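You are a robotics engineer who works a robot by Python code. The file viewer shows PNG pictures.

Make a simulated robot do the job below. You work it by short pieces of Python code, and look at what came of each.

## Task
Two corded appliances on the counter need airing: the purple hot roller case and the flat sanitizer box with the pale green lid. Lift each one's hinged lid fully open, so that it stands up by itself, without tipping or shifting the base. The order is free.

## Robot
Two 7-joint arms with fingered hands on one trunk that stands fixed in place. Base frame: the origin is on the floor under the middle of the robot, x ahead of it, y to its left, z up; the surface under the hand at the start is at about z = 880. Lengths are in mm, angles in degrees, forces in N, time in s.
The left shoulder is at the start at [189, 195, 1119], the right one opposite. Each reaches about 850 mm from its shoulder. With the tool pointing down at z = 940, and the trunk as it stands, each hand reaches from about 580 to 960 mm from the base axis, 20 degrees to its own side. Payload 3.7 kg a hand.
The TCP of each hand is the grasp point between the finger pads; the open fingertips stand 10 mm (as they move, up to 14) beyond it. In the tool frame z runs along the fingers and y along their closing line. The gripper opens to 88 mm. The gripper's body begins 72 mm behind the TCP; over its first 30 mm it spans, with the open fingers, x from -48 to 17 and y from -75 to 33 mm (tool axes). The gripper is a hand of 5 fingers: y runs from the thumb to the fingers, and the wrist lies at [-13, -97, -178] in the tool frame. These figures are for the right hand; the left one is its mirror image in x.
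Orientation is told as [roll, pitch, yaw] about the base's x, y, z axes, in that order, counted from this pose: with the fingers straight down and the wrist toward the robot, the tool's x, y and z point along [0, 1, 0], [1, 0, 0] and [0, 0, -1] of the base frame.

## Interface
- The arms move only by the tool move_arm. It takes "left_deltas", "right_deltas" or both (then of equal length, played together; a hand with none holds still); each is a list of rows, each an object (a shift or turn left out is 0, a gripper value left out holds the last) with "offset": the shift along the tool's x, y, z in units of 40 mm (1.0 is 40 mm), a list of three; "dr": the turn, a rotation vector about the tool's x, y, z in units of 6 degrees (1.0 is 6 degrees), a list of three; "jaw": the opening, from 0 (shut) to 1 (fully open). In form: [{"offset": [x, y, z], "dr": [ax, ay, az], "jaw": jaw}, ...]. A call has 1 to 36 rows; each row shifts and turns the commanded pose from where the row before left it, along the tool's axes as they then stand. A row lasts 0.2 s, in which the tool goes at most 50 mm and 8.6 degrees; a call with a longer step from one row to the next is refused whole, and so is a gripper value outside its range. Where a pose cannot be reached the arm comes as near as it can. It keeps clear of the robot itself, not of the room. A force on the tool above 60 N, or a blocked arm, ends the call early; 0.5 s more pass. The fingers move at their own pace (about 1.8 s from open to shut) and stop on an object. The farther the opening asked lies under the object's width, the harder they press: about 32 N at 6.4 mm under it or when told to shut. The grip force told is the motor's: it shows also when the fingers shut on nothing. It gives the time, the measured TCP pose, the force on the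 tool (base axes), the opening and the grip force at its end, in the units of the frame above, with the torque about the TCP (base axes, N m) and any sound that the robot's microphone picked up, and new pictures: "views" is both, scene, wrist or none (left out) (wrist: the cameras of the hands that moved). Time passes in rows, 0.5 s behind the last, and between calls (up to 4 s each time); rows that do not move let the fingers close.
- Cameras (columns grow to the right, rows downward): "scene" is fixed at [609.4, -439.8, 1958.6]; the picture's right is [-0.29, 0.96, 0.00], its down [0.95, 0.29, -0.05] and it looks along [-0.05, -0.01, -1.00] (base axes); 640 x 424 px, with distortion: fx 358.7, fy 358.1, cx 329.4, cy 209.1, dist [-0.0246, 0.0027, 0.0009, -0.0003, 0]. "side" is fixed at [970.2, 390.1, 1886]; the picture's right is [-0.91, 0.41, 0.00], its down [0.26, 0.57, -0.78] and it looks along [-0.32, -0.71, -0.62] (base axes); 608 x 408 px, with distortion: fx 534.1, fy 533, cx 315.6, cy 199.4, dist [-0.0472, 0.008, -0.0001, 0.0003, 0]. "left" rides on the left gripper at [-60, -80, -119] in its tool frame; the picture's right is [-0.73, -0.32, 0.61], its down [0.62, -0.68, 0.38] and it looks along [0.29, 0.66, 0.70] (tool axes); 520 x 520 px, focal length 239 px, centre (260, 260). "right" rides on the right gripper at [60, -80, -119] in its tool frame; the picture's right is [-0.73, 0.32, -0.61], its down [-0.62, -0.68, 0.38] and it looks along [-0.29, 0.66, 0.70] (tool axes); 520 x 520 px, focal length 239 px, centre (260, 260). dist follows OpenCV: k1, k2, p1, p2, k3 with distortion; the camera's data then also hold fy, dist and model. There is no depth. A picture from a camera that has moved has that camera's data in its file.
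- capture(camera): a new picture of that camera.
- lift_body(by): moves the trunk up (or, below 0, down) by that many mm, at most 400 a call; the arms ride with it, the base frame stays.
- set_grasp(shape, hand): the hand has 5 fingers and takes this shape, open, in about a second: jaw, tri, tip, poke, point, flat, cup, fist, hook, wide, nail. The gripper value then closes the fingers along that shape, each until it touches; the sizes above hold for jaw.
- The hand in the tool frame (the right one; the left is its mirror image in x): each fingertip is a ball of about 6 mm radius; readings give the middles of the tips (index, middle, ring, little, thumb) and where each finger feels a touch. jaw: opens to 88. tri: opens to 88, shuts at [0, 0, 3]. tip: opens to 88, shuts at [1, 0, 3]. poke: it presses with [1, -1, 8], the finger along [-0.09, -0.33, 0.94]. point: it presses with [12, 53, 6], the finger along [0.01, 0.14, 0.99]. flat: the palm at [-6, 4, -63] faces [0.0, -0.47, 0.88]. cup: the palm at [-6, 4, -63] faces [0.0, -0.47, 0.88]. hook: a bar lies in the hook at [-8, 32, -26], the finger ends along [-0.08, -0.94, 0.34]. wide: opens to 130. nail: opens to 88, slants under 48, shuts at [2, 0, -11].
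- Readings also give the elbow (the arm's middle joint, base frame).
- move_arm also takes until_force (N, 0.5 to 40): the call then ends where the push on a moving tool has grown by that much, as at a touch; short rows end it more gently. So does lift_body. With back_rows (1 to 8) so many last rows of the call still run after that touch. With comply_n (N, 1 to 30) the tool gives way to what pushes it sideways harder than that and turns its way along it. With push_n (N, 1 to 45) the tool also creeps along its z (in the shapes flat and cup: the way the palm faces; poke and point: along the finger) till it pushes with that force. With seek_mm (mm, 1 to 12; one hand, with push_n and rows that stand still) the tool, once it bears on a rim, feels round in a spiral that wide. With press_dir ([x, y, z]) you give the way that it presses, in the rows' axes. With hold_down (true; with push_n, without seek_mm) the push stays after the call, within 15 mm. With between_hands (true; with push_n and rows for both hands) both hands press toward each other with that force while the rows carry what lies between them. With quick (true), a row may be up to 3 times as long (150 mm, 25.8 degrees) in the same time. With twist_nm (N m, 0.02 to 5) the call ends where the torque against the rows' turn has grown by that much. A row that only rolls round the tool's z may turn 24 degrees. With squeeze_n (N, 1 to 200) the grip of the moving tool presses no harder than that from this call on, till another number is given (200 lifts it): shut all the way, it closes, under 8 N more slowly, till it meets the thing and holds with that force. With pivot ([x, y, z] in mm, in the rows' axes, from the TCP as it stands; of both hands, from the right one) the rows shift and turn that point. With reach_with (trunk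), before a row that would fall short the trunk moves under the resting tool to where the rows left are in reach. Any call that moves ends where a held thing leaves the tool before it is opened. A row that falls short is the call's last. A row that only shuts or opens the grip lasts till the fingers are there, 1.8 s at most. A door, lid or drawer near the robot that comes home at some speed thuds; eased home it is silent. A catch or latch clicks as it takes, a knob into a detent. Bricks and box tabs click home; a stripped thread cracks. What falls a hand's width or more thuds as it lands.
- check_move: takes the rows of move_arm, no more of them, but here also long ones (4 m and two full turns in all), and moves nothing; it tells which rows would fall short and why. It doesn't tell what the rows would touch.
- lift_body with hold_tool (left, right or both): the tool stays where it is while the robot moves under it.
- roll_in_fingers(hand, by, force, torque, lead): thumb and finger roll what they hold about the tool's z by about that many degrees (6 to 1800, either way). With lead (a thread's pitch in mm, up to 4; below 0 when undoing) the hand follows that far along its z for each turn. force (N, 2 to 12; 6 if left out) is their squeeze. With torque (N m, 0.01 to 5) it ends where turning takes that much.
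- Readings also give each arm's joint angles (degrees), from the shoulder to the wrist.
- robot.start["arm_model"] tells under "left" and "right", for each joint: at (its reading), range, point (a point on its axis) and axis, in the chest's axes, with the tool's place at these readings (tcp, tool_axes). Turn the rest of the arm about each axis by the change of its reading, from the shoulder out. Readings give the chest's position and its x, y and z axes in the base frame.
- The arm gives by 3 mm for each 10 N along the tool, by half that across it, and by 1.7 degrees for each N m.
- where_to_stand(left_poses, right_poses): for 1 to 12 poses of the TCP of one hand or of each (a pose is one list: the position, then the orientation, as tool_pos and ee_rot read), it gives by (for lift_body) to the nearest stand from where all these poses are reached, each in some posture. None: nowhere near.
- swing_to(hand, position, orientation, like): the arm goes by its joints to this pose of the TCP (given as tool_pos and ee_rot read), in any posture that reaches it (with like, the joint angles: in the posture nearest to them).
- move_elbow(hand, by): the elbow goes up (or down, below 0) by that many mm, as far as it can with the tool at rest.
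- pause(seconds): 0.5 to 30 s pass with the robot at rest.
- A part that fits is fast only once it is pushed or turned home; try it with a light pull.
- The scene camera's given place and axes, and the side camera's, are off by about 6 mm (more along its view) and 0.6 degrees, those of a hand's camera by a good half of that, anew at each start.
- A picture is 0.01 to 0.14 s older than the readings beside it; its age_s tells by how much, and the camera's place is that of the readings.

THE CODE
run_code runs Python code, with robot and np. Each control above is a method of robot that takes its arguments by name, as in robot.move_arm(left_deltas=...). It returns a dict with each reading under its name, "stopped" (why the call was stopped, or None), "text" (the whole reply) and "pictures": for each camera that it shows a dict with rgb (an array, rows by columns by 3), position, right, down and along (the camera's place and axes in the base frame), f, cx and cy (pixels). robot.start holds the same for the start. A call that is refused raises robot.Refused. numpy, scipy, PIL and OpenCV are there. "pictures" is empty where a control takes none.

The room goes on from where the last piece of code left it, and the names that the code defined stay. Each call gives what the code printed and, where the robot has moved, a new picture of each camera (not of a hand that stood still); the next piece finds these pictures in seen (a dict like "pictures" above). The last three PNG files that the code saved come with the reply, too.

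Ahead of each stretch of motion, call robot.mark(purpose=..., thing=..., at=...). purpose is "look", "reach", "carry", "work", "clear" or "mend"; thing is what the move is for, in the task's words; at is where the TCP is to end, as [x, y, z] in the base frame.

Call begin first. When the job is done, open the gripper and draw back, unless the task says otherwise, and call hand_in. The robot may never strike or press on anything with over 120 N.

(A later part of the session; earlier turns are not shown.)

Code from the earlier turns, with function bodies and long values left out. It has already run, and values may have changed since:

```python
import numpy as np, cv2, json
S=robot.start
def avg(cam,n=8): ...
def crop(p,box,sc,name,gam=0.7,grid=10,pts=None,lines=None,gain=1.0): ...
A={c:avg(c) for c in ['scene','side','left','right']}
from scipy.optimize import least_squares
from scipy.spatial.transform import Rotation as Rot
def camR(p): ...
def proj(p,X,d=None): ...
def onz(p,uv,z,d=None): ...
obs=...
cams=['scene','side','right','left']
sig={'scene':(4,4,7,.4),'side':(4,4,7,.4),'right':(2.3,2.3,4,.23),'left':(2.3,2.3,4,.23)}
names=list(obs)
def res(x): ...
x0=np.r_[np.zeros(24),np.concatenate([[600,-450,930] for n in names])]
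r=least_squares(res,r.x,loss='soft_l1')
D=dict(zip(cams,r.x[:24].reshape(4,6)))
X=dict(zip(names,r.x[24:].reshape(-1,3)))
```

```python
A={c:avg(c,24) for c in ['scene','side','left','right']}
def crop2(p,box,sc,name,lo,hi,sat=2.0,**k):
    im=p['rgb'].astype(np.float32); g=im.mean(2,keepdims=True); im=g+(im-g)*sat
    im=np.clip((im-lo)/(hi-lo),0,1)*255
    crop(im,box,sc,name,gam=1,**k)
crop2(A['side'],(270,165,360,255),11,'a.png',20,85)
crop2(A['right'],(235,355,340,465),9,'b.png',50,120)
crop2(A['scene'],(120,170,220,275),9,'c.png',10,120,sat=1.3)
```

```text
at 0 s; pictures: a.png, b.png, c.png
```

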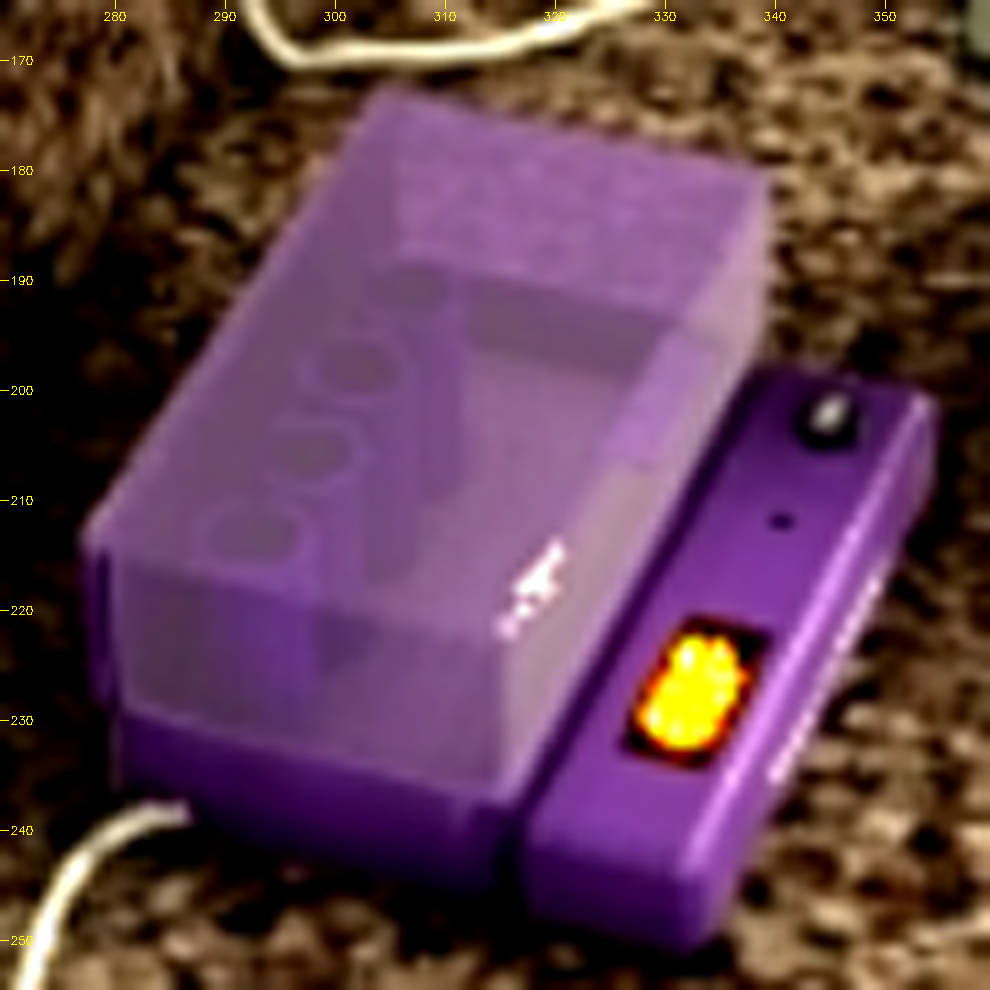

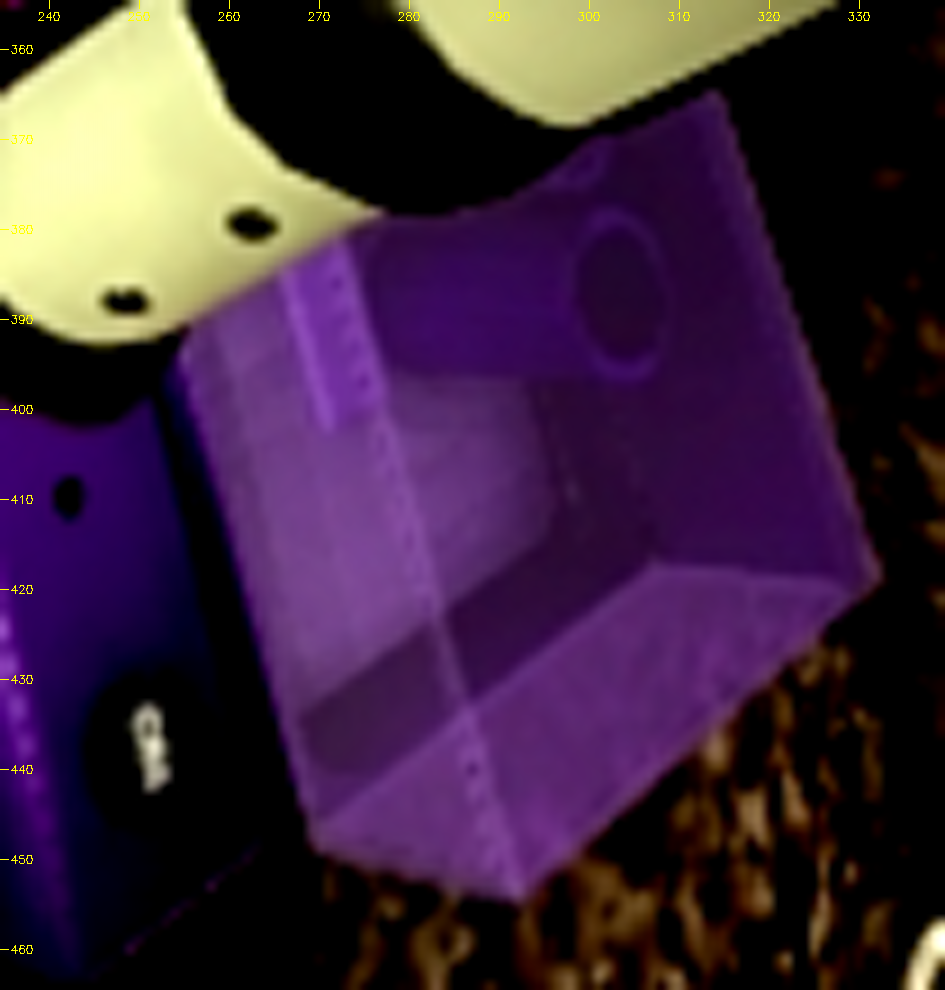

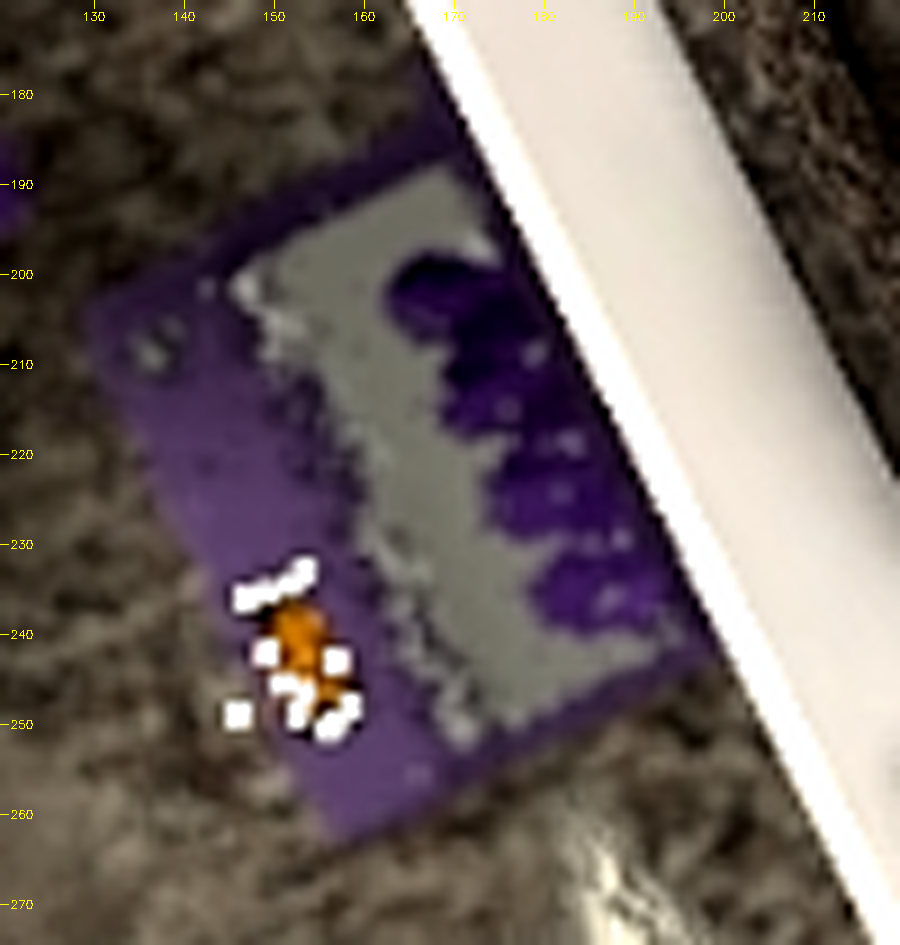

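```python
obs['p_tabR']={'scene':(278.2,148.5),'side':(333.8,195.5),'right':(270.6,402.3)}
obs['p_tabL']={'scene':(286,164.3),'side':(327.7,206.3)}
obs['p_FR']['side']=(339.6,180.3)
# parametric model: origin = middle of lid's top front edge; a = toward hinge, u = left
def frame(yaw):
    a=np.array([np.cos(np.radians(yaw)),np.sin(np.radians(yaw)),0]); u=np.array([-a[1],a[0],0]); return a,u
def model(q,pre):
    x,y,z,yaw,W,Dp,tw,tl=q[:8]; a,u=frame(yaw); o=np.array([x,y,z])
    return {pre+'BR':o+a*Dp-u*W/2,pre+'BL':o+a*Dp+u*W/2,pre+'FR':o-u*W/2,pre+'FL':o+u*W/2,
            pre+'tabR':o-a*tl-u*tw/2,pre+'tabL':o-a*tl+u*tw/2}
free=[n for n in obs if n[2:] not in('BR','BL','FR','FL','tabR','tabL')]
def unpack(x):
    D=x[:24].reshape(4,6); X={**model(x[24:32],'g_'),**model(x[32:40],'p_')}
    X.update(dict(zip(free,x[40:].reshape(-1,3)))); return D,X
def res(x):
    D,X=unpack(x); r=[]
    for i,c in enumerate(cams):
        s=sig[c]; r+=list(D[i]/np.array([s[0],s[1],s[2],s[3],s[3],s[3]]))
        nn=[n for n in obs if c in obs[n]]
        r+=list(((proj(A[c],[X[n] for n in nn],D[i])-np.array([obs[n][c] for n in nn]))/0.5).ravel())
    for grp in (['g_led','g_d1','g_d2','g_d3','g_d4'],['p_led','p_d3','p_d4'],['p_FRlow','p_FLlow']):
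        zz=np.array([X[n][2] for n in grp]); r+=list((zz-zz.mean())/0.3)
    return np.array(r)
x0=np.r_[np.zeros(24),807,-325,951,-45,240,121,49,11,466,-630,975,-45,203,108,49,11,np.concatenate([X[n] for n in free])]
r=least_squares(res,x0); Dm,X=unpack(r.x); D=dict(zip(cams,Dm))
cov=np.linalg.inv(r.jac.T@r.jac); sd=np.sqrt(np.diag(cov))
G=r.x[24:32]; Pp=r.x[32:40]
print('G',G,sd[24:32]);print('P',Pp,sd[32:40])
for c in cams: print(c,np.round(D[c],2).tolist())
for n in free: print(n,X[n])
def loc(q,p):
    a,u=frame(q[3]); d=np.array(p)-np.array([q[0],q[1],0]); return np.array([d@a,d@u,d[2]])
def tri(o):
    r=least_squares(lambda p:np.concatenate([proj(A[c],p,D[c])[0]-o[c] for c in o]),[600,-500,950]); return r.x,np.abs(r.fun).max()
p,e=tri({'scene':(241,264),'side':(221,204)}); print('plug',p,e,loc(G,p),loc(Pp,p))
p,e=tri({'scene':(162,110),'side':(290,117)}); print('plug2',p,e,loc(G,p),loc(Pp,p))
p,e=tri({'scene':(278,101),'side':(371,184)}); print('roller',p,e,loc(Pp,p))
p,e=tri({'scene':(271.3,88),'side':(375,175)}); print('roller2',p,e,loc(Pp,p))
p,e=tri({'scene':(382.3,349),'right':(170.5,116)}); print('brush',p,e,loc(G,p))
for uv in [(381,114),(440,228),(543,420)]:
    p=onz(A['scene'],uv,880,D['scene']); print('edge',p,loc(G,p),loc(Pp,p))
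for uv in [(233,215),(290,327)]:
    p=onz(A['scene'],uv,880,D['scene']); print('backsplash',p,loc(G,p),loc(Pp,p))
for n in ['g_btn','g_led','g_d1','g_d2']: print(n,loc(G,X[n]))
for n in ['p_btn','p_led','p_d3','p_d4','p_FRlow','p_FLlow']: print(n,loc(Pp,X[n]))
def tool_R(rpy):
    R0=np.array([[0,1,0],[1,0,0],[0,0,-1.]]).T
    return Rot.from_euler('xyz',rpy,degrees=True).as_matrix()@R0
def tips(r,h): return np.array(r[h+'_tool_pos'])+np.array(r[h+'_fingertips'])@tool_R(r[h+'_ee_rot']).T
TT=np.vstack([tips(S,'left'),tips(S,'right')])
crop(A['side'],(345,120,480,275),7,'a.png',gain=1.3,pts=proj(A['side'],TT,D['side']))
crop(A['scene'],(315,110,560,290),5,'b.png',gain=1.3,pts=proj(A['scene'],TT,D['scene']))
crop(A['right'],(180,190,380,430),4,'c.png',gain=1.3,pts=np.vstack([proj(A['right'],tips(S,'right'),D['right']),proj(A['right'],tips(S,'right'))]))
```

```text
G [ 802.9 -325.3  954.7  -45.2  237.6  121.6   48.8   11.3] [3.1 2.1 3.6 0.2 1.5 1.  0.9 0.6]
P [ 463.2 -628.4  979.9  -45.5  199.5  108.1   49.4   10.9] [2.5 3.1 3.9 0.3 1.6 1.1 1.2 0.8]
scene [1.73, -2.73, -6.6, -0.23, -0.21, 0.22]
side [-2.22, 0.37, 7.4, -0.25, -0.37, -0.35]
right [2.97, -0.58, 8.66, 0.16, 0.0, 0.2]
left [-1.29, 3.85, -2.19, 0.15, 0.02, -0.08]
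g_btn [ 723.1 -364.4  926.3]
g_led [ 750.  -334.9  923.7]
g_d1 [ 805.4 -294.3  923.7]
g_d2 [ 790.4 -279.4  923.7]
g_d3 [ 828.  -242.2  923.6]
g_d4 [ 842.9 -257.   923.6]
p_btn [ 394.  -659.4  926.5]
p_led [ 421.5 -630.7  923.6]
p_FRlow [ 393.  -698.8  927.2]
p_FLlow [ 531.4 -560.6  927.2]
p_d3 [ 481.6 -555.4  923.6]
p_d4 [ 496.1 -570.5  923.5]
plug [ 755.5 -617.9 1074.8] 0.2857452467637813 [ 174.4 -239.7 1074.8] [ 197.3  215.9 1074.8]
plug2 [ 446.3 -927.6 1079.6] 0.06979378364815148 [ 176.6 -677.4 1079.6] [ 201.6 -221.7 1079.6]
roller [ 295.2 -687.4  942.6] 0.4907326546004924 [ -75.7 -161.1  942.6]
roller2 [ 265.3 -716.8  946.8] 0.5366708520442671 [ -75.7 -203.1  946.8]
brush [ 901.2 -179.6  885.5] 0.35281091077638393 [-34.3 172.3 885.5]
edge [ 221.8 -387.6  880. ] [-364.8 -456.6  880. ] [-340.9   -3.4  880. ]
edge [ 505.2 -114.8  880. ] [-359.1  -63.3  880. ] [-337.   389.9  880. ]
edge [963.4 345.7 880. ] [-363.5  586.3  880. ] [-344.4 1039.5  880. ]
backsplash [ 654.  -725.6  880. ] [ 179.5 -387.6  880. ] [203.1  68.1 880. ]
backsplash [ 921.8 -459.5  880. ] [179. -10. 880.] [200.9 445.6 880. ]
g_btn [-28.4 -84.2 926.3]
g_led [-30.4 -44.3 923.7]
g_d1 [-20.2  23.5 923.7]
g_d2 [-41.4  23.4 923.7]
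p_btn [-26.4 -71.1 926.5]
p_led [-27.6 -31.3 923.6]
p_d3 [-39.2  64.3 923.6]
p_d4 [-18.3  64.1 923.5]
p_FRlow [  1.  -99.4 927.2]
p_FLlow [ -0.6  96.3 927.2]
at 0 s; pictures: a.png, b.png, c.png
```

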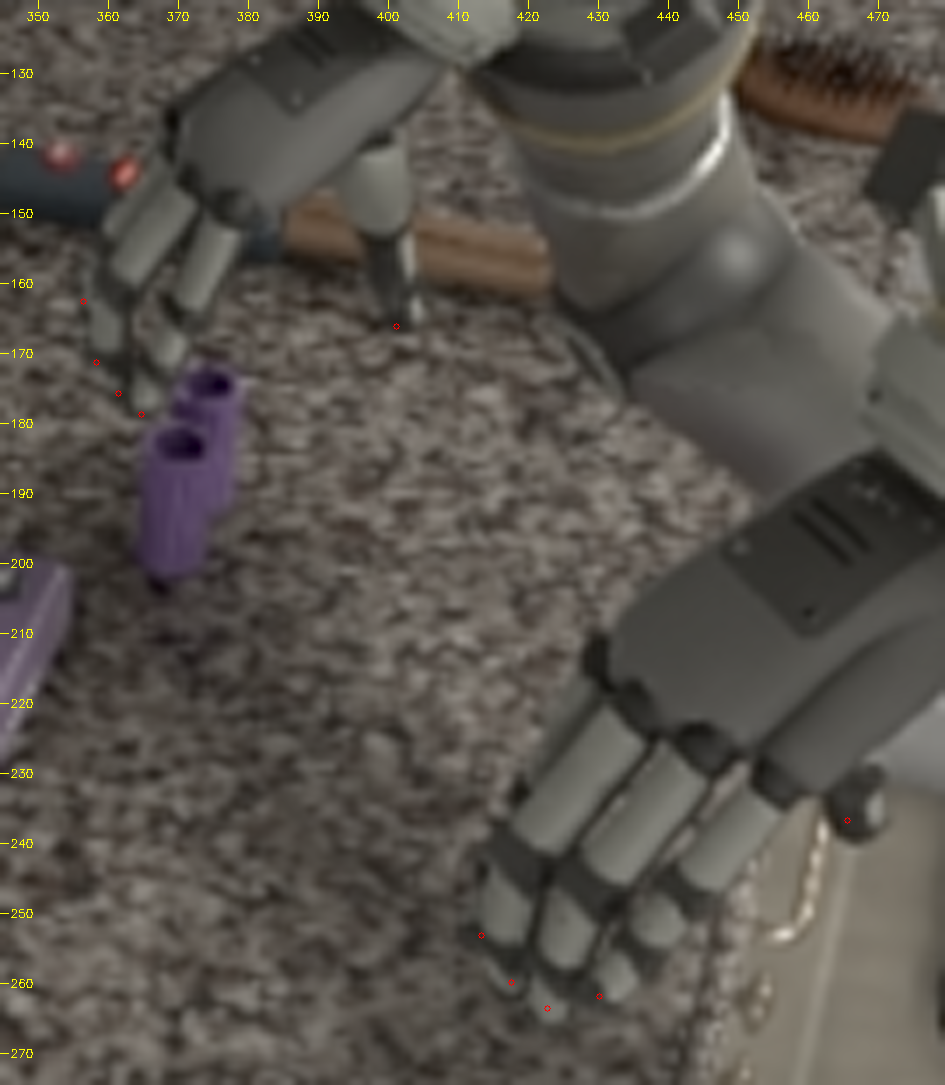

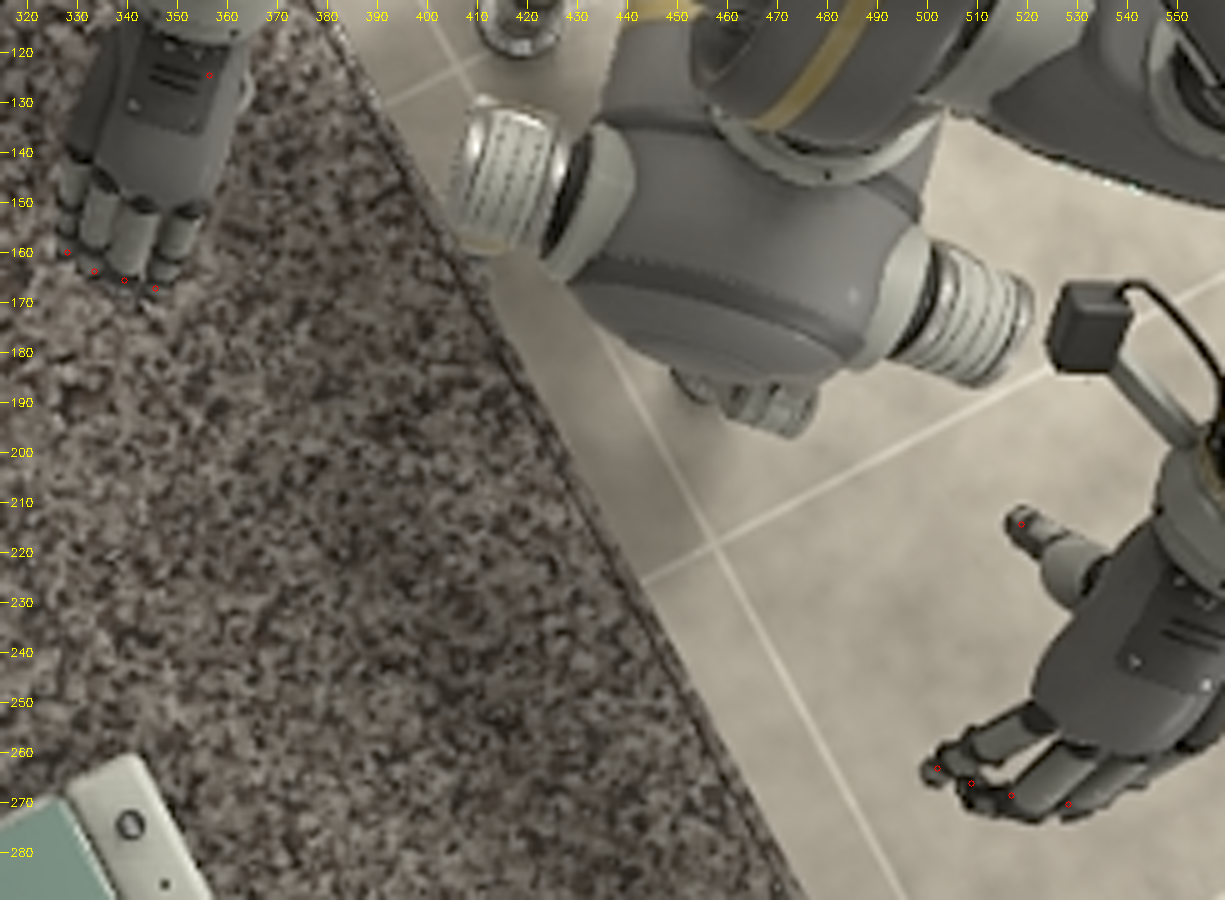

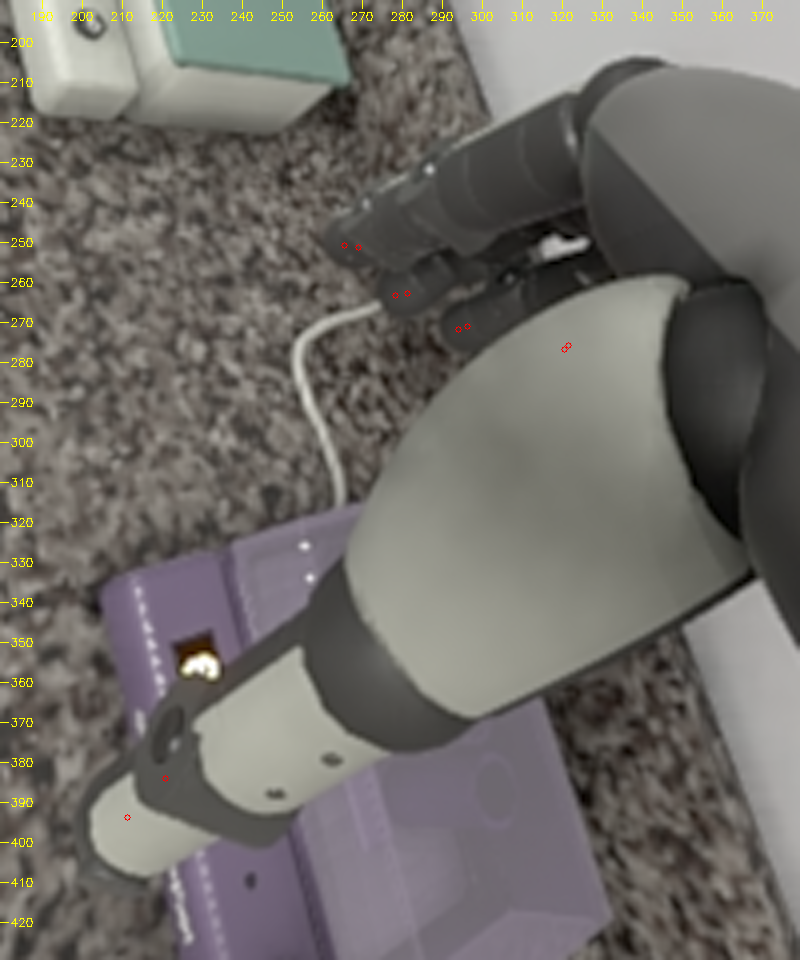

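```python
from scipy.spatial.transform import Slerp
def hand_R(yaw,pitch_up,roll=0):
    # pitch_up: fingers raised toward the front from straight down
    R0=np.array([[0,1,0],[1,0,0],[0,0,-1.]]).T
    return (Rot.from_euler('z',yaw,degrees=True)*Rot.from_euler('y',-pitch_up,degrees=True)*Rot.from_euler('x',roll,degrees=True)).as_matrix()@R0
def W(q,a_,u_,z_):
    a,u=frame(q[3]); return np.array([q[0],q[1],0])+a*a_+u*u_+np.array([0,0,z_])
def pose(r,h='right'): return np.array(r[h+'_tool_pos'],float),tool_R(r[h+'_ee_rot'])
def rows_from(p,R,poses):
    out=[]
    for p2,R2 in poses:
        out.append({'offset':(R.T@(p2-p)/40).tolist(),'dr':(np.degrees(Rot.from_matrix(R.T@R2).as_rotvec())/6).tolist()}); p,R=p2,R2
    return out
AM=S['arm_model']['right']
def fk(q,r=S):
    C=np.array(r['chest axes']).T; c=np.array(r['chest position'])
    pts=[np.array(x,float) for x in AM['point']]; T=np.eye(4); out=[]
    for i in range(7):
        out.append(c+C@(T[:3,:3]@pts[i]+T[:3,3]))
        ax=np.array(AM['axis'][i]); ax/=np.linalg.norm(ax)
        Rr=Rot.from_rotvec(ax*np.radians(q[i]-AM['at'][i])).as_matrix(); M=np.eye(4); M[:3,:3]=Rr; M[:3,3]=pts[i]-Rr@pts[i]; T=T@M
    return c+C@(T[:3,:3]@np.array(AM['tcp'])+T[:3,3]), C@T[:3,:3]@np.array(AM['tool_axes']).T, out
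lo,hi=np.array(AM['range']).T
def ik(p,R,q0,r=S):
    def f(q):
        a,b,_=fk(q,r); return np.r_[a-p,np.degrees(Rot.from_matrix(b.T@R).as_rotvec())*3,(q-q0)*0.01]
    s=least_squares(f,np.clip(q0,lo+.01,hi-.01),bounds=(lo,hi)); return s.x,np.abs(s.fun[:6]).max()
tipF=np.array([-9,89,-16.])
p0,R0=pose(S)
for nm,q,Dp in (('green',G,120),('purple',Pp,106)):
  for pu in (8,0):
    R=hand_R(q[3],pu); zt=q[2]
    way=[W(q,-45,0,zt-8),W(q,-8,0,zt-14)]+[W(q,Dp-(Dp+5)*np.cos(t),0,zt+(Dp+5)*np.sin(t)) for t in np.radians([10,30,50,70,90,110])]
    poses=[(w-R@tipF,R) for w in way]
    c=robot.check_move(right_deltas=rows_from(p0,R0,poses)); print(nm,pu,c['text'])
    qq=np.array(S['right_joint angles'])
    for p,R in poses:
        qq,e=ik(p,R,qq); o=fk(qq)[2]; print('  ',p,qq,round(e,1),'elbow',o[3],'wrist',o[5])
p,e=tri({'side':(143.5,302),'left':(245,56)}); print('cabinet',p,e,loc(G,p))
```

```text
green 8 every row is in reach
right fingertips at the last pose, as now bent (base frame): [[902.0, -406.0, 1050.0], [893.0, -416.0, 1049.0], [882.0, -426.0, 1052.0], [870.0, -432.0, 1067.0], [829.0, -339.0, 1037.0]]
   [ 717.2 -226.   918.4] [-52.1 138.   70.6 104.8  51.2 -91.2 111.5] 0.0 elbow [ 453.1 -396.2 1154.2] wrist [ 623.2 -149.2 1081.1]
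   [ 743.2 -252.2  912.4] [-52.9 137.3  70.   98.7  50.3 -86.3 106.9] 0.0 elbow [ 450.9 -399.8 1150. ] wrist [ 649.2 -175.5 1075.1]
   [ 746.7 -255.7  948.1] [-49.6 136.7  71.6  98.4  53.1 -87.9 103.5] 0.0 elbow [ 446.7 -402.2 1165.4] wrist [ 652.7 -179.  1110.8]
   [ 757.1 -266.3  988.9] [-46.1 136.5  73.2  95.4  56.1 -88.7  98.1] 0.0 elbow [ 442.4 -403.2 1181.4] wrist [ 663.1 -189.5 1151.6]
   [ 776.8 -286.1 1022.2] [-43.9 136.9  74.4  89.1  58.1 -87.5  91.3] 0.0 elbow [ 441.1 -401.2 1192.5] wrist [ 682.8 -209.3 1184.9]
   [ 803.2 -312.8 1043.9] [-43.2 138.2  75.1  79.9  59.4 -84.4  83.8] 0.0 elbow [ 444.7 -394.8 1197.3] wrist [ 709.3 -236.  1206.6]
   [ 833.3 -343.1 1051.4] [-44.3 140.7  75.5  68.4  60.4 -79.6  76.2] 0.0 elbow [ 454.2 -383.  1195.2] wrist [ 739.4 -266.4 1214.1]
   [ 863.4 -373.5 1043.9] [-47.1 144.5  76.   54.8  61.6 -73.6  68.6] 0.0 elbow [ 469.  -364.3 1185.2] wrist [ 769.5 -296.7 1206.6]
green 0 right hand would fall short: row 8 (row 8: joint 2 at its end (1 is at the shoulder); short by 15.0 mm and 0.0 degrees; another posture of the arm reaches the last pose; with reach_with the robot looks for a place from which the rows are in reach)
right fingertips at the last pose, as now bent (base frame): [[900.0, -404.0, 1055.0], [891.0, -414.0, 1054.0], [881.0, -424.0, 1057.0], [870.0, -432.0, 1073.0], [827.0, -337.0, 1056.0]]
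   [ 715.  -223.8  930.7] [-48.8 137.3  70.7 101.9  61.3 -87.5 106.8] 0.0 elbow [ 448.  -399.8 1168.7] wrist [ 637.8 -163.9 1108.6]
   [ 741.  -250.   924.7] [-49.9 136.9  70.2  95.5  60.7 -83.4 101.5] 0.0 elbow [ 447.4 -401.7 1163.4] wrist [ 663.8 -190.2 1102.6]
   [ 744.5 -253.5  960.4] [-46.7 136.6  71.6  94.5  63.5 -85.5  98.2] 0.0 elbow [ 443.7 -402.7 1178.1] wrist [ 667.3 -193.7 1138.3]
   [ 754.9 -264.1 1001.2] [-43.5 136.9  73.2  90.7  66.3 -87.1  92.7] 0.0 elbow [ 440.7 -401.4 1193.4] wrist [ 677.7 -204.2 1179.1]
   [ 774.6 -283.9 1034.4] [-41.6 137.9  74.4  83.4  68.2 -86.8  85.6] 0.0 elbow [ 441.4 -396.4 1203.8] wrist [ 697.4 -224.  1212.3]
   [ 801.  -310.6 1056.1] [-41.2 140.1  75.1  73.1  69.4 -84.8  77.4] 0.0 elbow [ 447.7 -386.2 1208.2] wrist [ 723.8 -250.7 1234. ]
   [ 831.1 -340.9 1063.7] [-42.7 143.5  75.6  59.9  70.4 -81.   68.5] 0.0 elbow [ 460.4 -369.3 1205.3] wrist [ 753.9 -281.1 1241.6]
   [ 861.2 -371.3 1056.1] [-51.  147.   89.9  45.8  61.2 -79.8  58. ] 1.9 elbow [ 479.  -350.9 1174.7] wrist [ 779.7 -312.2 1232.7]
purple 8 every row is in reach
right fingertips at the last pose, as now bent (base frame): [[548.0, -695.0, 1061.0], [539.0, -706.0, 1060.0], [529.0, -715.0, 1063.0], [516.0, -722.0, 1079.0], [476.0, -629.0, 1049.0]]
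   [ 377.8 -528.8  943.7] [ -4.5  35.3  69.5 140.4  42.5 -97.1  28.9] 0.0 elbow [  60.7 -410.4  897.6] wrist [ 284.2 -451.6 1106.4]
   [ 403.8 -555.1  937.7] [ -2.7  39.2  65.5 133.5  40.4 -93.6  28.6] 0.0 elbow [  76.7 -426.4  905.2] wrist [ 310.2 -478.  1100.4]
   [ 407.1 -558.5  971. ] [ -1.1  44.2  68.5 132.7  43.9 -98.2  29.7] 0.0 elbow [  91.8 -446.9  921.7] wrist [ 313.5 -481.3 1133.7]
   [ 416.3 -567.9 1007.2] [   0.9   50.7   70.5  129.4   47.1 -101.9   30.6] 0.0 elbow [ 111.6 -470.3  945.7] wrist [ 322.7 -490.7 1169.9]
   [ 433.7 -585.6 1036.7] [   2.6   57.3   70.4  123.3   48.9 -102.5   30.8] 0.0 elbow [ 131.  -490.2  973.1] wrist [ 340.1 -508.4 1199.4]
   [ 457.1 -609.4 1056. ] [  3.7  63.2  68.4 115.5  49.7 -99.9  30.3] 0.0 elbow [ 147.5 -504.6  999.9] wrist [ 363.5 -532.2 1218.7]
   [ 483.7 -636.5 1062.7] [  4.2  68.2  65.  106.9  50.2 -94.8  29.6] 0.0 elbow [ 160.9 -514.1 1023.6] wrist [ 390.1 -559.3 1225.4]
   [ 510.3 -663.6 1056. ] [  4.1  72.4  60.3  98.4  51.  -87.8  29. ] 0.0 elbow [ 171.8 -520.  1043. ] wrist [ 416.7 -586.4 1218.7]
purple 0 every row is in reach
right fingertips at the last pose, as now bent (base frame): [[546.0, -693.0, 1067.0], [537.0, -704.0, 1066.0], [527.0, -714.0, 1069.0], [516.0, -721.0, 1085.0], [473.0, -626.0, 1068.0]]
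   [ 375.7 -526.5  955.9] [  -5.2   42.6   71.5  136.6   50.3 -105.    32.7] 0.0 elbow [  73.2 -441.3  924.6] wrist [ 298.8 -466.4 1133.9]
   [ 401.6 -552.9  949.9] [  -4.1   46.3   67.4  129.6   48.3 -100.8   32. ] 0.0 elbow [  87.1 -454.7  934.5] wrist [ 324.7 -492.7 1127.8]
   [ 404.9 -556.3  983.2] [  -2.5   51.    70.2  128.2   51.6 -105.    32.8] 0.0 elbow [ 102.4 -471.4  951.9] wrist [ 328.  -496.1 1161.1]
   [ 414.1 -565.7 1019.4] [  -0.7   57.2   72.2  124.2   54.5 -108.    33.3] 0.0 elbow [ 121.8 -490.   976.8] wrist [ 337.2 -505.5 1197.3]
   [ 431.5 -583.4 1049. ] [   0.6   63.5   72.1  117.6   56.1 -108.    32.8] 0.0 elbow [ 140.6 -505.5 1005.2] wrist [ 354.6 -523.2 1226.9]
   [ 454.9 -607.2 1068.3] [   1.2   69.4   70.3  109.3   56.7 -105.    31.6] 0.0 elbow [ 156.9 -516.4 1032.9] wrist [ 378.  -547.  1246.2]
   [ 481.5 -634.3 1074.9] [  0.9  74.5  67.2 100.3  57.4 -99.6  30. ] 0.0 elbow [ 170.9 -523.  1057.8] wrist [ 404.6 -574.1 1252.8]
   [ 508.1 -661.3 1068.3] [ -0.2  78.9  63.1  91.5  58.8 -92.4  28.6] 0.0 elbow [ 182.9 -526.6 1078.6] wrist [ 431.2 -601.1 1246.2]
cabinet [ 984.1 -231.8 1256.9] 8.507675289988015 [  61.2  194.4 1256.9]
at 0 s; pictures: scene, side
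```

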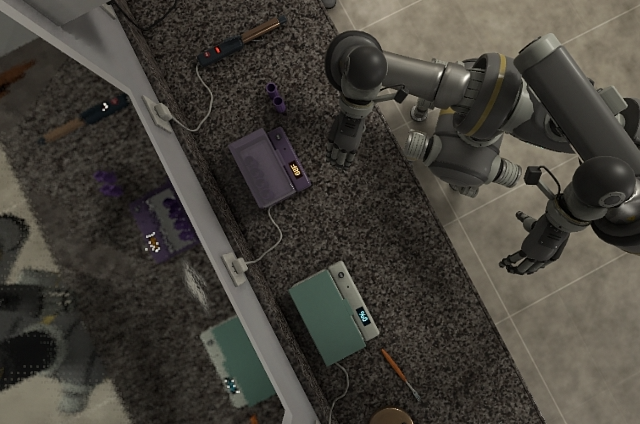

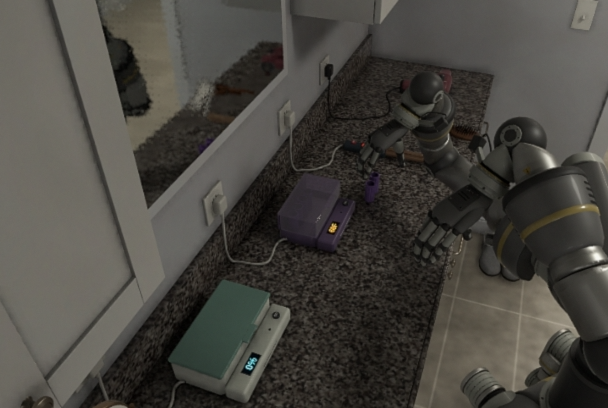

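```python
Rg=hand_R(G[3],8)
robot.mark(purpose='reach',thing='pale green lid of the sanitizer box',at=(W(G,-8,0,G[2]-14)-Rg@tipF).round().tolist())
r=robot.set_grasp(shape='flat',hand='right'); print(r['text'])
```

```text
clock: 0.9
left_tool_pos: [523.2, -99.4, 1289.4]
left_ee_rot: [0.0, 0.0, 0.2]
left_force: [0.1, 0.1, 0.4]
left_wrist_torque: [0.0, -0.01, -0.01]
left_opening: 87.7
left_grasp_force: 0.0
left_shape: jaw
left_fingertips: [[-5.4, 48.7, 2.2], [9.1, 50.2, 3.4], [22.8, 50.4, -0.7], [36.2, 48.1, -15.8], [0.0, -49.6, 0.8]]
left_joint angles: [154.0, 3.2, -64.7, 86.8, 87.3, -115.2, 82.8]
left_elbow: [451.9, 187.4, 1325.2]
right_tool_pos: [416.9, -447.4, 1180.1]
right_ee_rot: [-0.1, 0.0, 0.1]
right_force: [-0.5, -0.7, 0.1]
right_wrist_torque: [-0.03, -0.02, 0.01]
right_opening: 0.0
right_grasp_force: 0.1
right_shape: flat
right_fingertips: [[8.7, 78.0, -17.0], [-9.1, 84.6, -12.3], [-27.0, 80.2, -17.0], [-44.7, 59.2, -26.5], [41.8, 43.1, -36.4]]
right_joint angles: [11.5, 80.0, 79.4, 118.0, 97.0, -115.2, 20.2]
right_elbow: [185.1, -527.3, 1088.3]
trunk travel left (down, up): [-143.0, 272.0]
chest position: [171.1, 0.0, 1127.9]
chest axes: [[0.8826, 0.0, -0.4701], [0.0, 1.0, 0.0], [0.4701, 0.0, 0.8826]]
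at 1 s; pictures: scene, right, side
```

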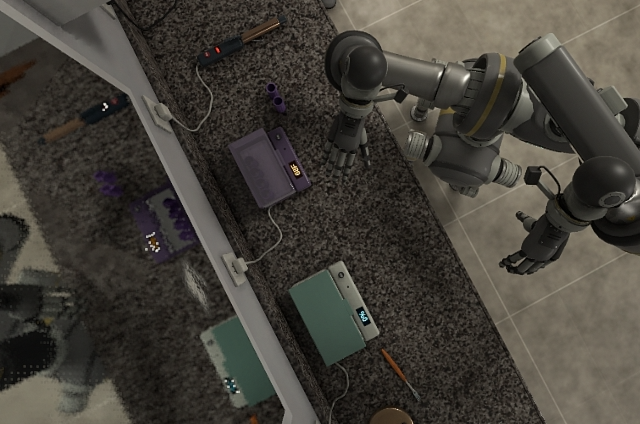

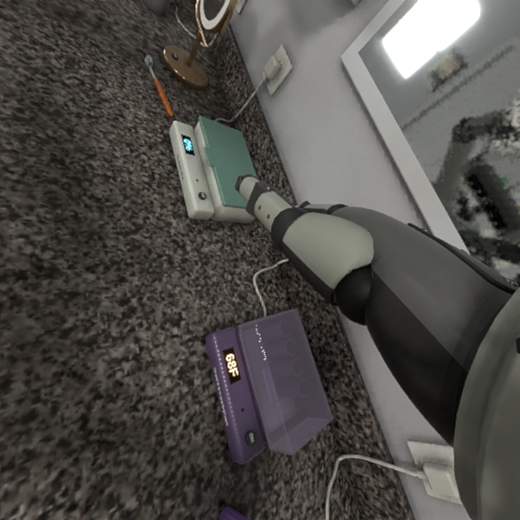

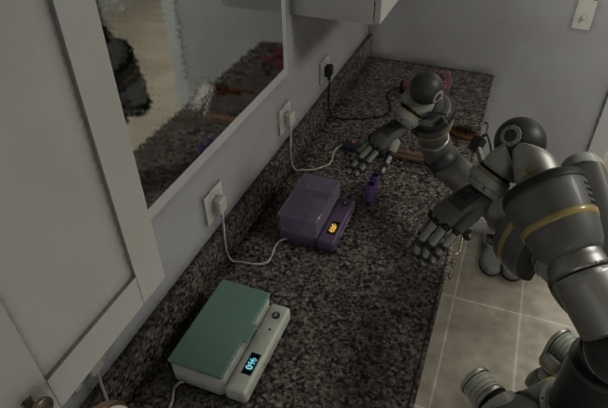

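```python
r1=r
B={c:avg(c,16) for c in ['scene','side','right']}
TT=tips(r1,'right')
crop(B['side'],(340,105,430,185),11,'a.png',gain=1.4,pts=proj(B['side'],TT,D['side']))
crop(B['scene'],(315,105,385,185),11,'b.png',gain=1.4,pts=proj(B['scene'],TT,D['scene']))
crop(B['right'],(198,300,340,470),6,'c.png',gain=1.5,pts=proj(B['right'],[X[n] for n in X if n[0]=='p'],D['right']))
```

```text
at 1 s; pictures: a.png, b.png, c.png
```

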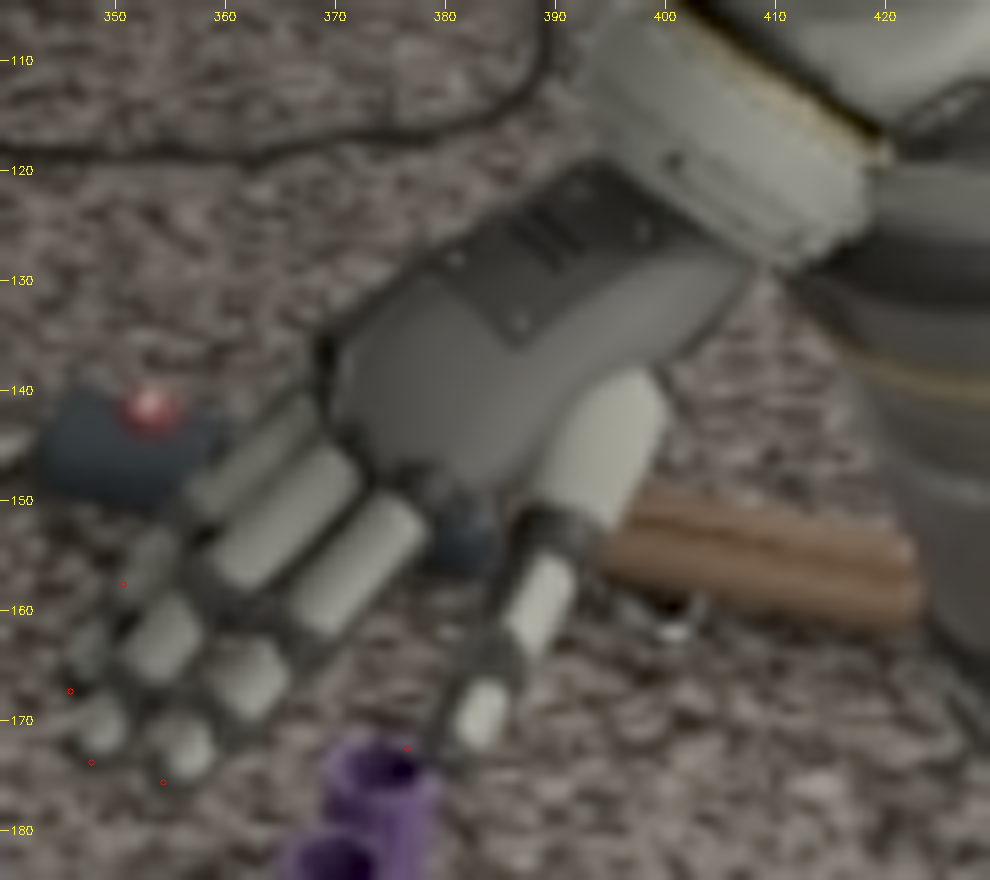

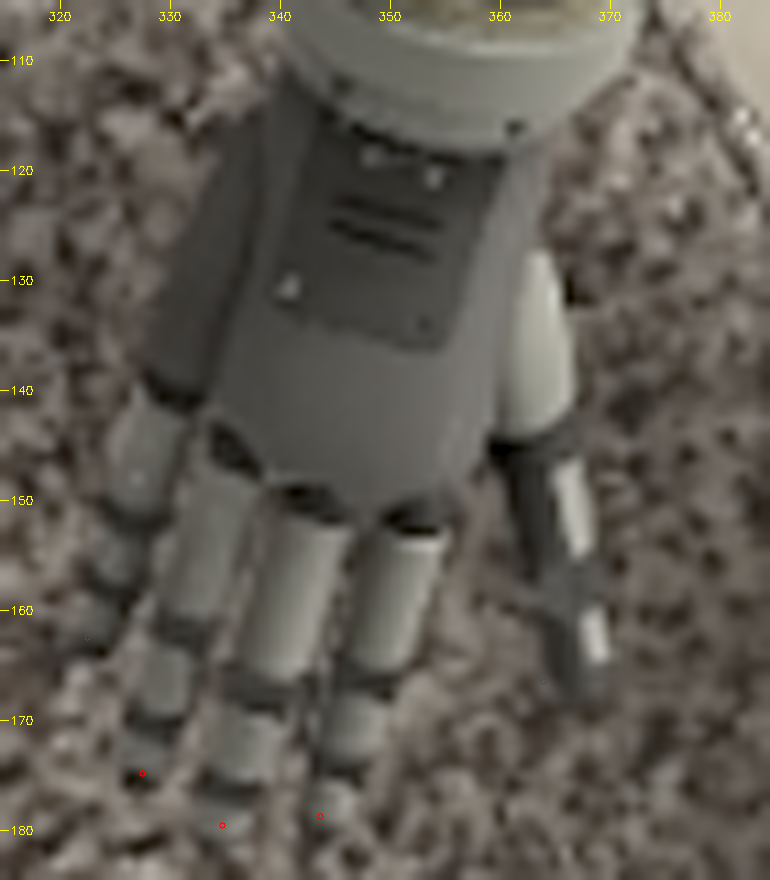

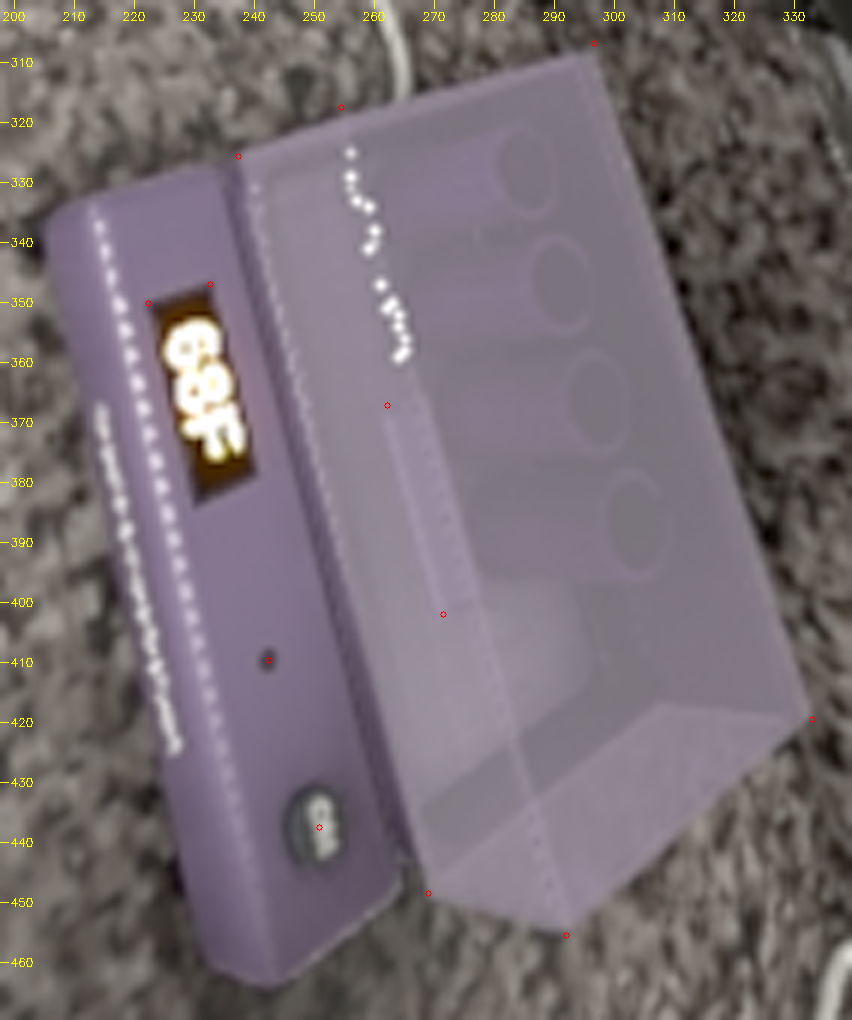

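```python
def tri2(o,PP):
    r=least_squares(lambda p:np.concatenate([proj(PP[c],p,D[c])[0]-o[c] for c in o]),[500,-450,1150]); return r.x,np.abs(r.fun).max()
p0,R0=pose(r1)
for nm,o in [('mid prox base',{'side':(370,146.5),'scene':(342.3,153)}),('mid prox end',{'side':(361.3,156.5),'scene':(339.5,165)}),('mid mid',{'side':(354.3,163),'scene':(337,172.3)}),('mid dist',{'side':(348.7,170.5),'scene':(335,178.5)}),('idx prox base',{'side':(376,151),'scene':(351.7,154)}),('idx prox end',{'side':(368.5,161),'scene':(349.3,164.5)}),('idx dist',{'side':(356.5,172.5),'scene':(345.3,177.5)}),('screw',{'side':(387,133.8),'scene':(353,134)}),('screw2',{'side':(381,128),'scene':(340.8,130.5)})]:
    p,e=tri2(o,B); print(nm,R0.T@(p-p0),round(e,1))
tipF=np.array(r1['right_fingertips'][1])
def ease(n,flat=0.0):
    t=np.linspace(0,1,n+1)[1:]; return 0.5-0.5*np.cos(np.pi*t)
def bez(P,s):
    P=[np.array(x,float) for x in P]
    while len(P)>1: P=[(1-s)*a+s*b for a,b in zip(P[:-1],P[1:])]
    return P[0]
def curve(r,ctrl,R1,n,rot_done=1.0):
    p,R=pose(r); P=[p+R@tipF]+list(ctrl)
    ss=np.linspace(0,1,400); pts=np.array([bez(P,s) for s in ss]); L=np.r_[0,np.cumsum(np.linalg.norm(np.diff(pts,axis=0),axis=1))]
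    sl=Slerp([0,1],Rot.from_matrix([R,R1])); out=[]
    for e in ease(n):
        t=bez(P,np.interp(e*L[-1],L,ss)); Rk=sl(min(1,e/rot_done)).as_matrix(); out.append((t-Rk@tipF,Rk))
    return out
def mkrows(r,poses):
    rows=rows_from(*pose(r),poses)
    print('max step',max(np.linalg.norm(x['offset']) for x in rows)*40,max(np.linalg.norm(x['dr']) for x in rows)*6,len(rows)); return rows
def brief(r,q):
    p,R=pose(r); t=tips(r,'right')
    print('stopped',r['stopped'],'t',r['clock'],'tcp',p,'rot',r['right_ee_rot'],'F',r['right_force'],'T',r['right_wrist_torque'])
    print(' mid tip local',loc(q,t[1]),'tips',r['right_fingertips'],'\n joints',r['right_joint angles'],'elbow',r['right_elbow'],'chest',r['chest position'])
    for k in r:
        if k not in S: print(' ',k,r[k])
Rg=hand_R(G[3],8)
poses=curve(r1,[W(G,-130,-40,1010),W(G,-42,0,950)],Rg,17)
rows=mkrows(r1,poses)
c=robot.check_move(right_deltas=rows); print(c['text'])
if 'every row is in reach' in c['text']:
    r=robot.move_arm(right_deltas=rows); print(r['text']); brief(r,G); print(poses[-1][0])
```

```text
mid prox base [ -8.6  35.  -70.5] 0.9
mid prox end [ -7.1  56.4 -51.3] 0.9
mid mid [ -8.2  71.3 -37.9] 0.4
mid dist [ -9.   83.2 -21. ] 0.1
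idx prox base [ 10.2  30.9 -68.8] 0.9
idx prox end [ 11.9  49.  -49.1] 0.9
idx dist [ 11.5  75.3 -26.4] 0.2
screw [  0.7  -0.3 -98.8] 0.6
screw2 [ -23.9    0.4 -100.1] 0.6
max step 43.16434321746368 4.244744186662388 17
every row is in reach
right fingertips at the last pose, as now bent (base frame): [[782.0, -278.0, 955.0], [775.0, -296.0, 952.0], [758.0, -305.0, 955.0], [730.0, -303.0, 961.0], [779.0, -229.0, 970.0]]
clock: 4.8
left_tool_pos: [523.0, -99.2, 1289.8]
left_ee_rot: [0.0, 0.0, 0.2]
left_force: [-0.1, 0.3, -0.3]
left_wrist_torque: [-0.01, -0.03, 0.01]
left_opening: 87.7
left_grasp_force: 0.0
left_shape: jaw
left_fingertips: [[-5.4, 48.7, 2.2], [9.1, 50.2, 3.4], [22.8, 50.4, -0.7], [36.2, 48.1, -15.8], [0.0, -49.6, 0.8]]
left_joint angles: [154.0, 3.2, -64.7, 86.8, 87.3, -115.2, 82.8]
left_elbow: [451.9, 187.4, 1325.2]
right_tool_pos: [722.4, -231.4, 927.9]
right_ee_rot: [0.0, -7.7, -45.5]
right_force: [0.4, -0.3, 0.5]
right_wrist_torque: [0.01, 0.01, 0.03]
right_opening: 0.0
right_grasp_force: 0.1
right_shape: flat
right_fingertips: [[9.2, 79.1, -17.7], [-8.7, 88.7, -15.8], [-28.0, 82.1, -20.2], [-45.8, 63.7, -31.0], [34.1, 46.1, -38.8]]
right_joint angles: [-41.6, 141.4, 57.7, 103.5, 58.3, -83.6, 114.8]
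right_elbow: [454.5, -380.6, 1202.1]
right joints allow a turn about the tool's z of: [40.0, -80.0]
trunk travel left (down, up): [-143.0, 272.0]
chest position: [170.9, 0.2, 1128.0]
chest axes: [[0.8828, -0.0001, -0.4698], [0.0, 1.0, -0.0002], [0.4698, 0.0002, 0.8828]]
stopped None t 4.8 tcp [ 722.4 -231.4  927.9] rot [0.0, -7.7, -45.5] F [0.4, -0.3, 0.5] T [0.01, 0.01, 0.03]
 mid tip local [-37.6  -0.2 955.4] tips [[9.2, 79.1, -17.7], [-8.7, 88.7, -15.8], [-28.0, 82.1, -20.2], [-45.8, 63.7, -31.0], [34.1, 46.1, -38.8]] 
 joints [-41.6, 141.4, 57.7, 103.5, 58.3, -83.6, 114.8] elbow [454.5, -380.6, 1202.1] chest [170.9, 0.2, 1128.0]
  right joints allow a turn about the tool's z of [40.0, -80.0]
[ 722.  -230.7  926. ]
at 5 s; pictures: scene, right, side
```

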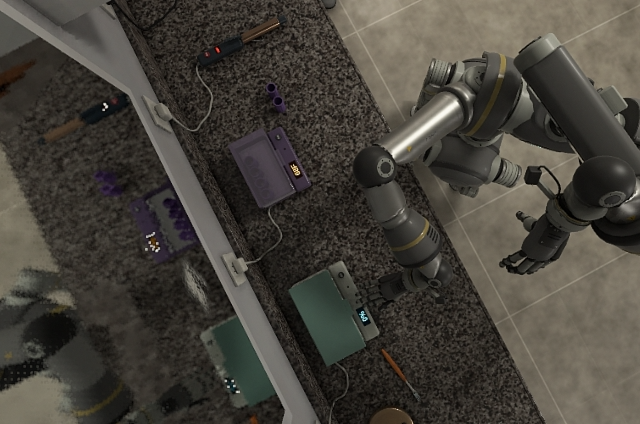

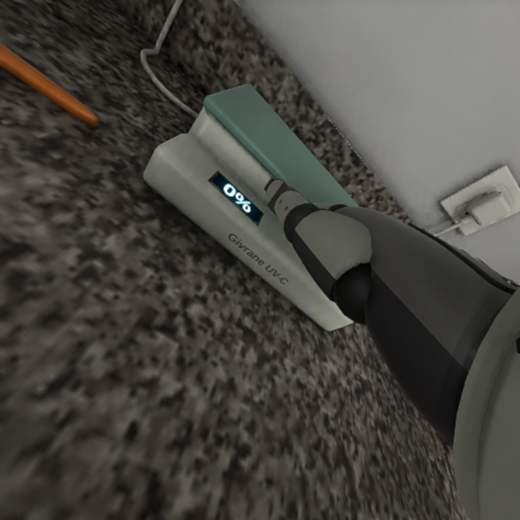

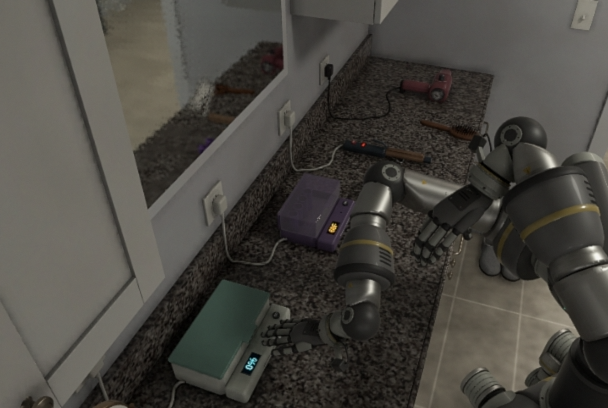

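```python
r2=robot.capture(camera='right'); brief(r2,G) if 'right_tool_pos' in r2 else print(r2.keys())
C={c:avg(c,16) for c in ['scene','side','right']}
if 'right_tool_pos' not in r2: r2=r
tipF=np.array(r2['right_fingertips'][1])
TT=tips(r2,'right')
gp=[X[n] for n in X if n[0]=='g']
crop(C['right'],(135,70,365,300),5,'a.png',gain=1.5,pts=proj(C['right'],np.vstack([gp,TT]),D['right']))
crop(C['side'],(235,295,345,375),10,'b.png',gain=1.6,pts=proj(C['side'],np.vstack([gp,TT]),D['side']))
crop(C['scene'],(330,265,420,335),11,'c.png',gain=1.6,pts=proj(C['scene'],np.vstack([gp,TT]),D['scene']))
```

```text
dict_keys(['stopped', 'text', 'taken', 'pictures'])
at 5 s; pictures: a.png, b.png, c.png
```

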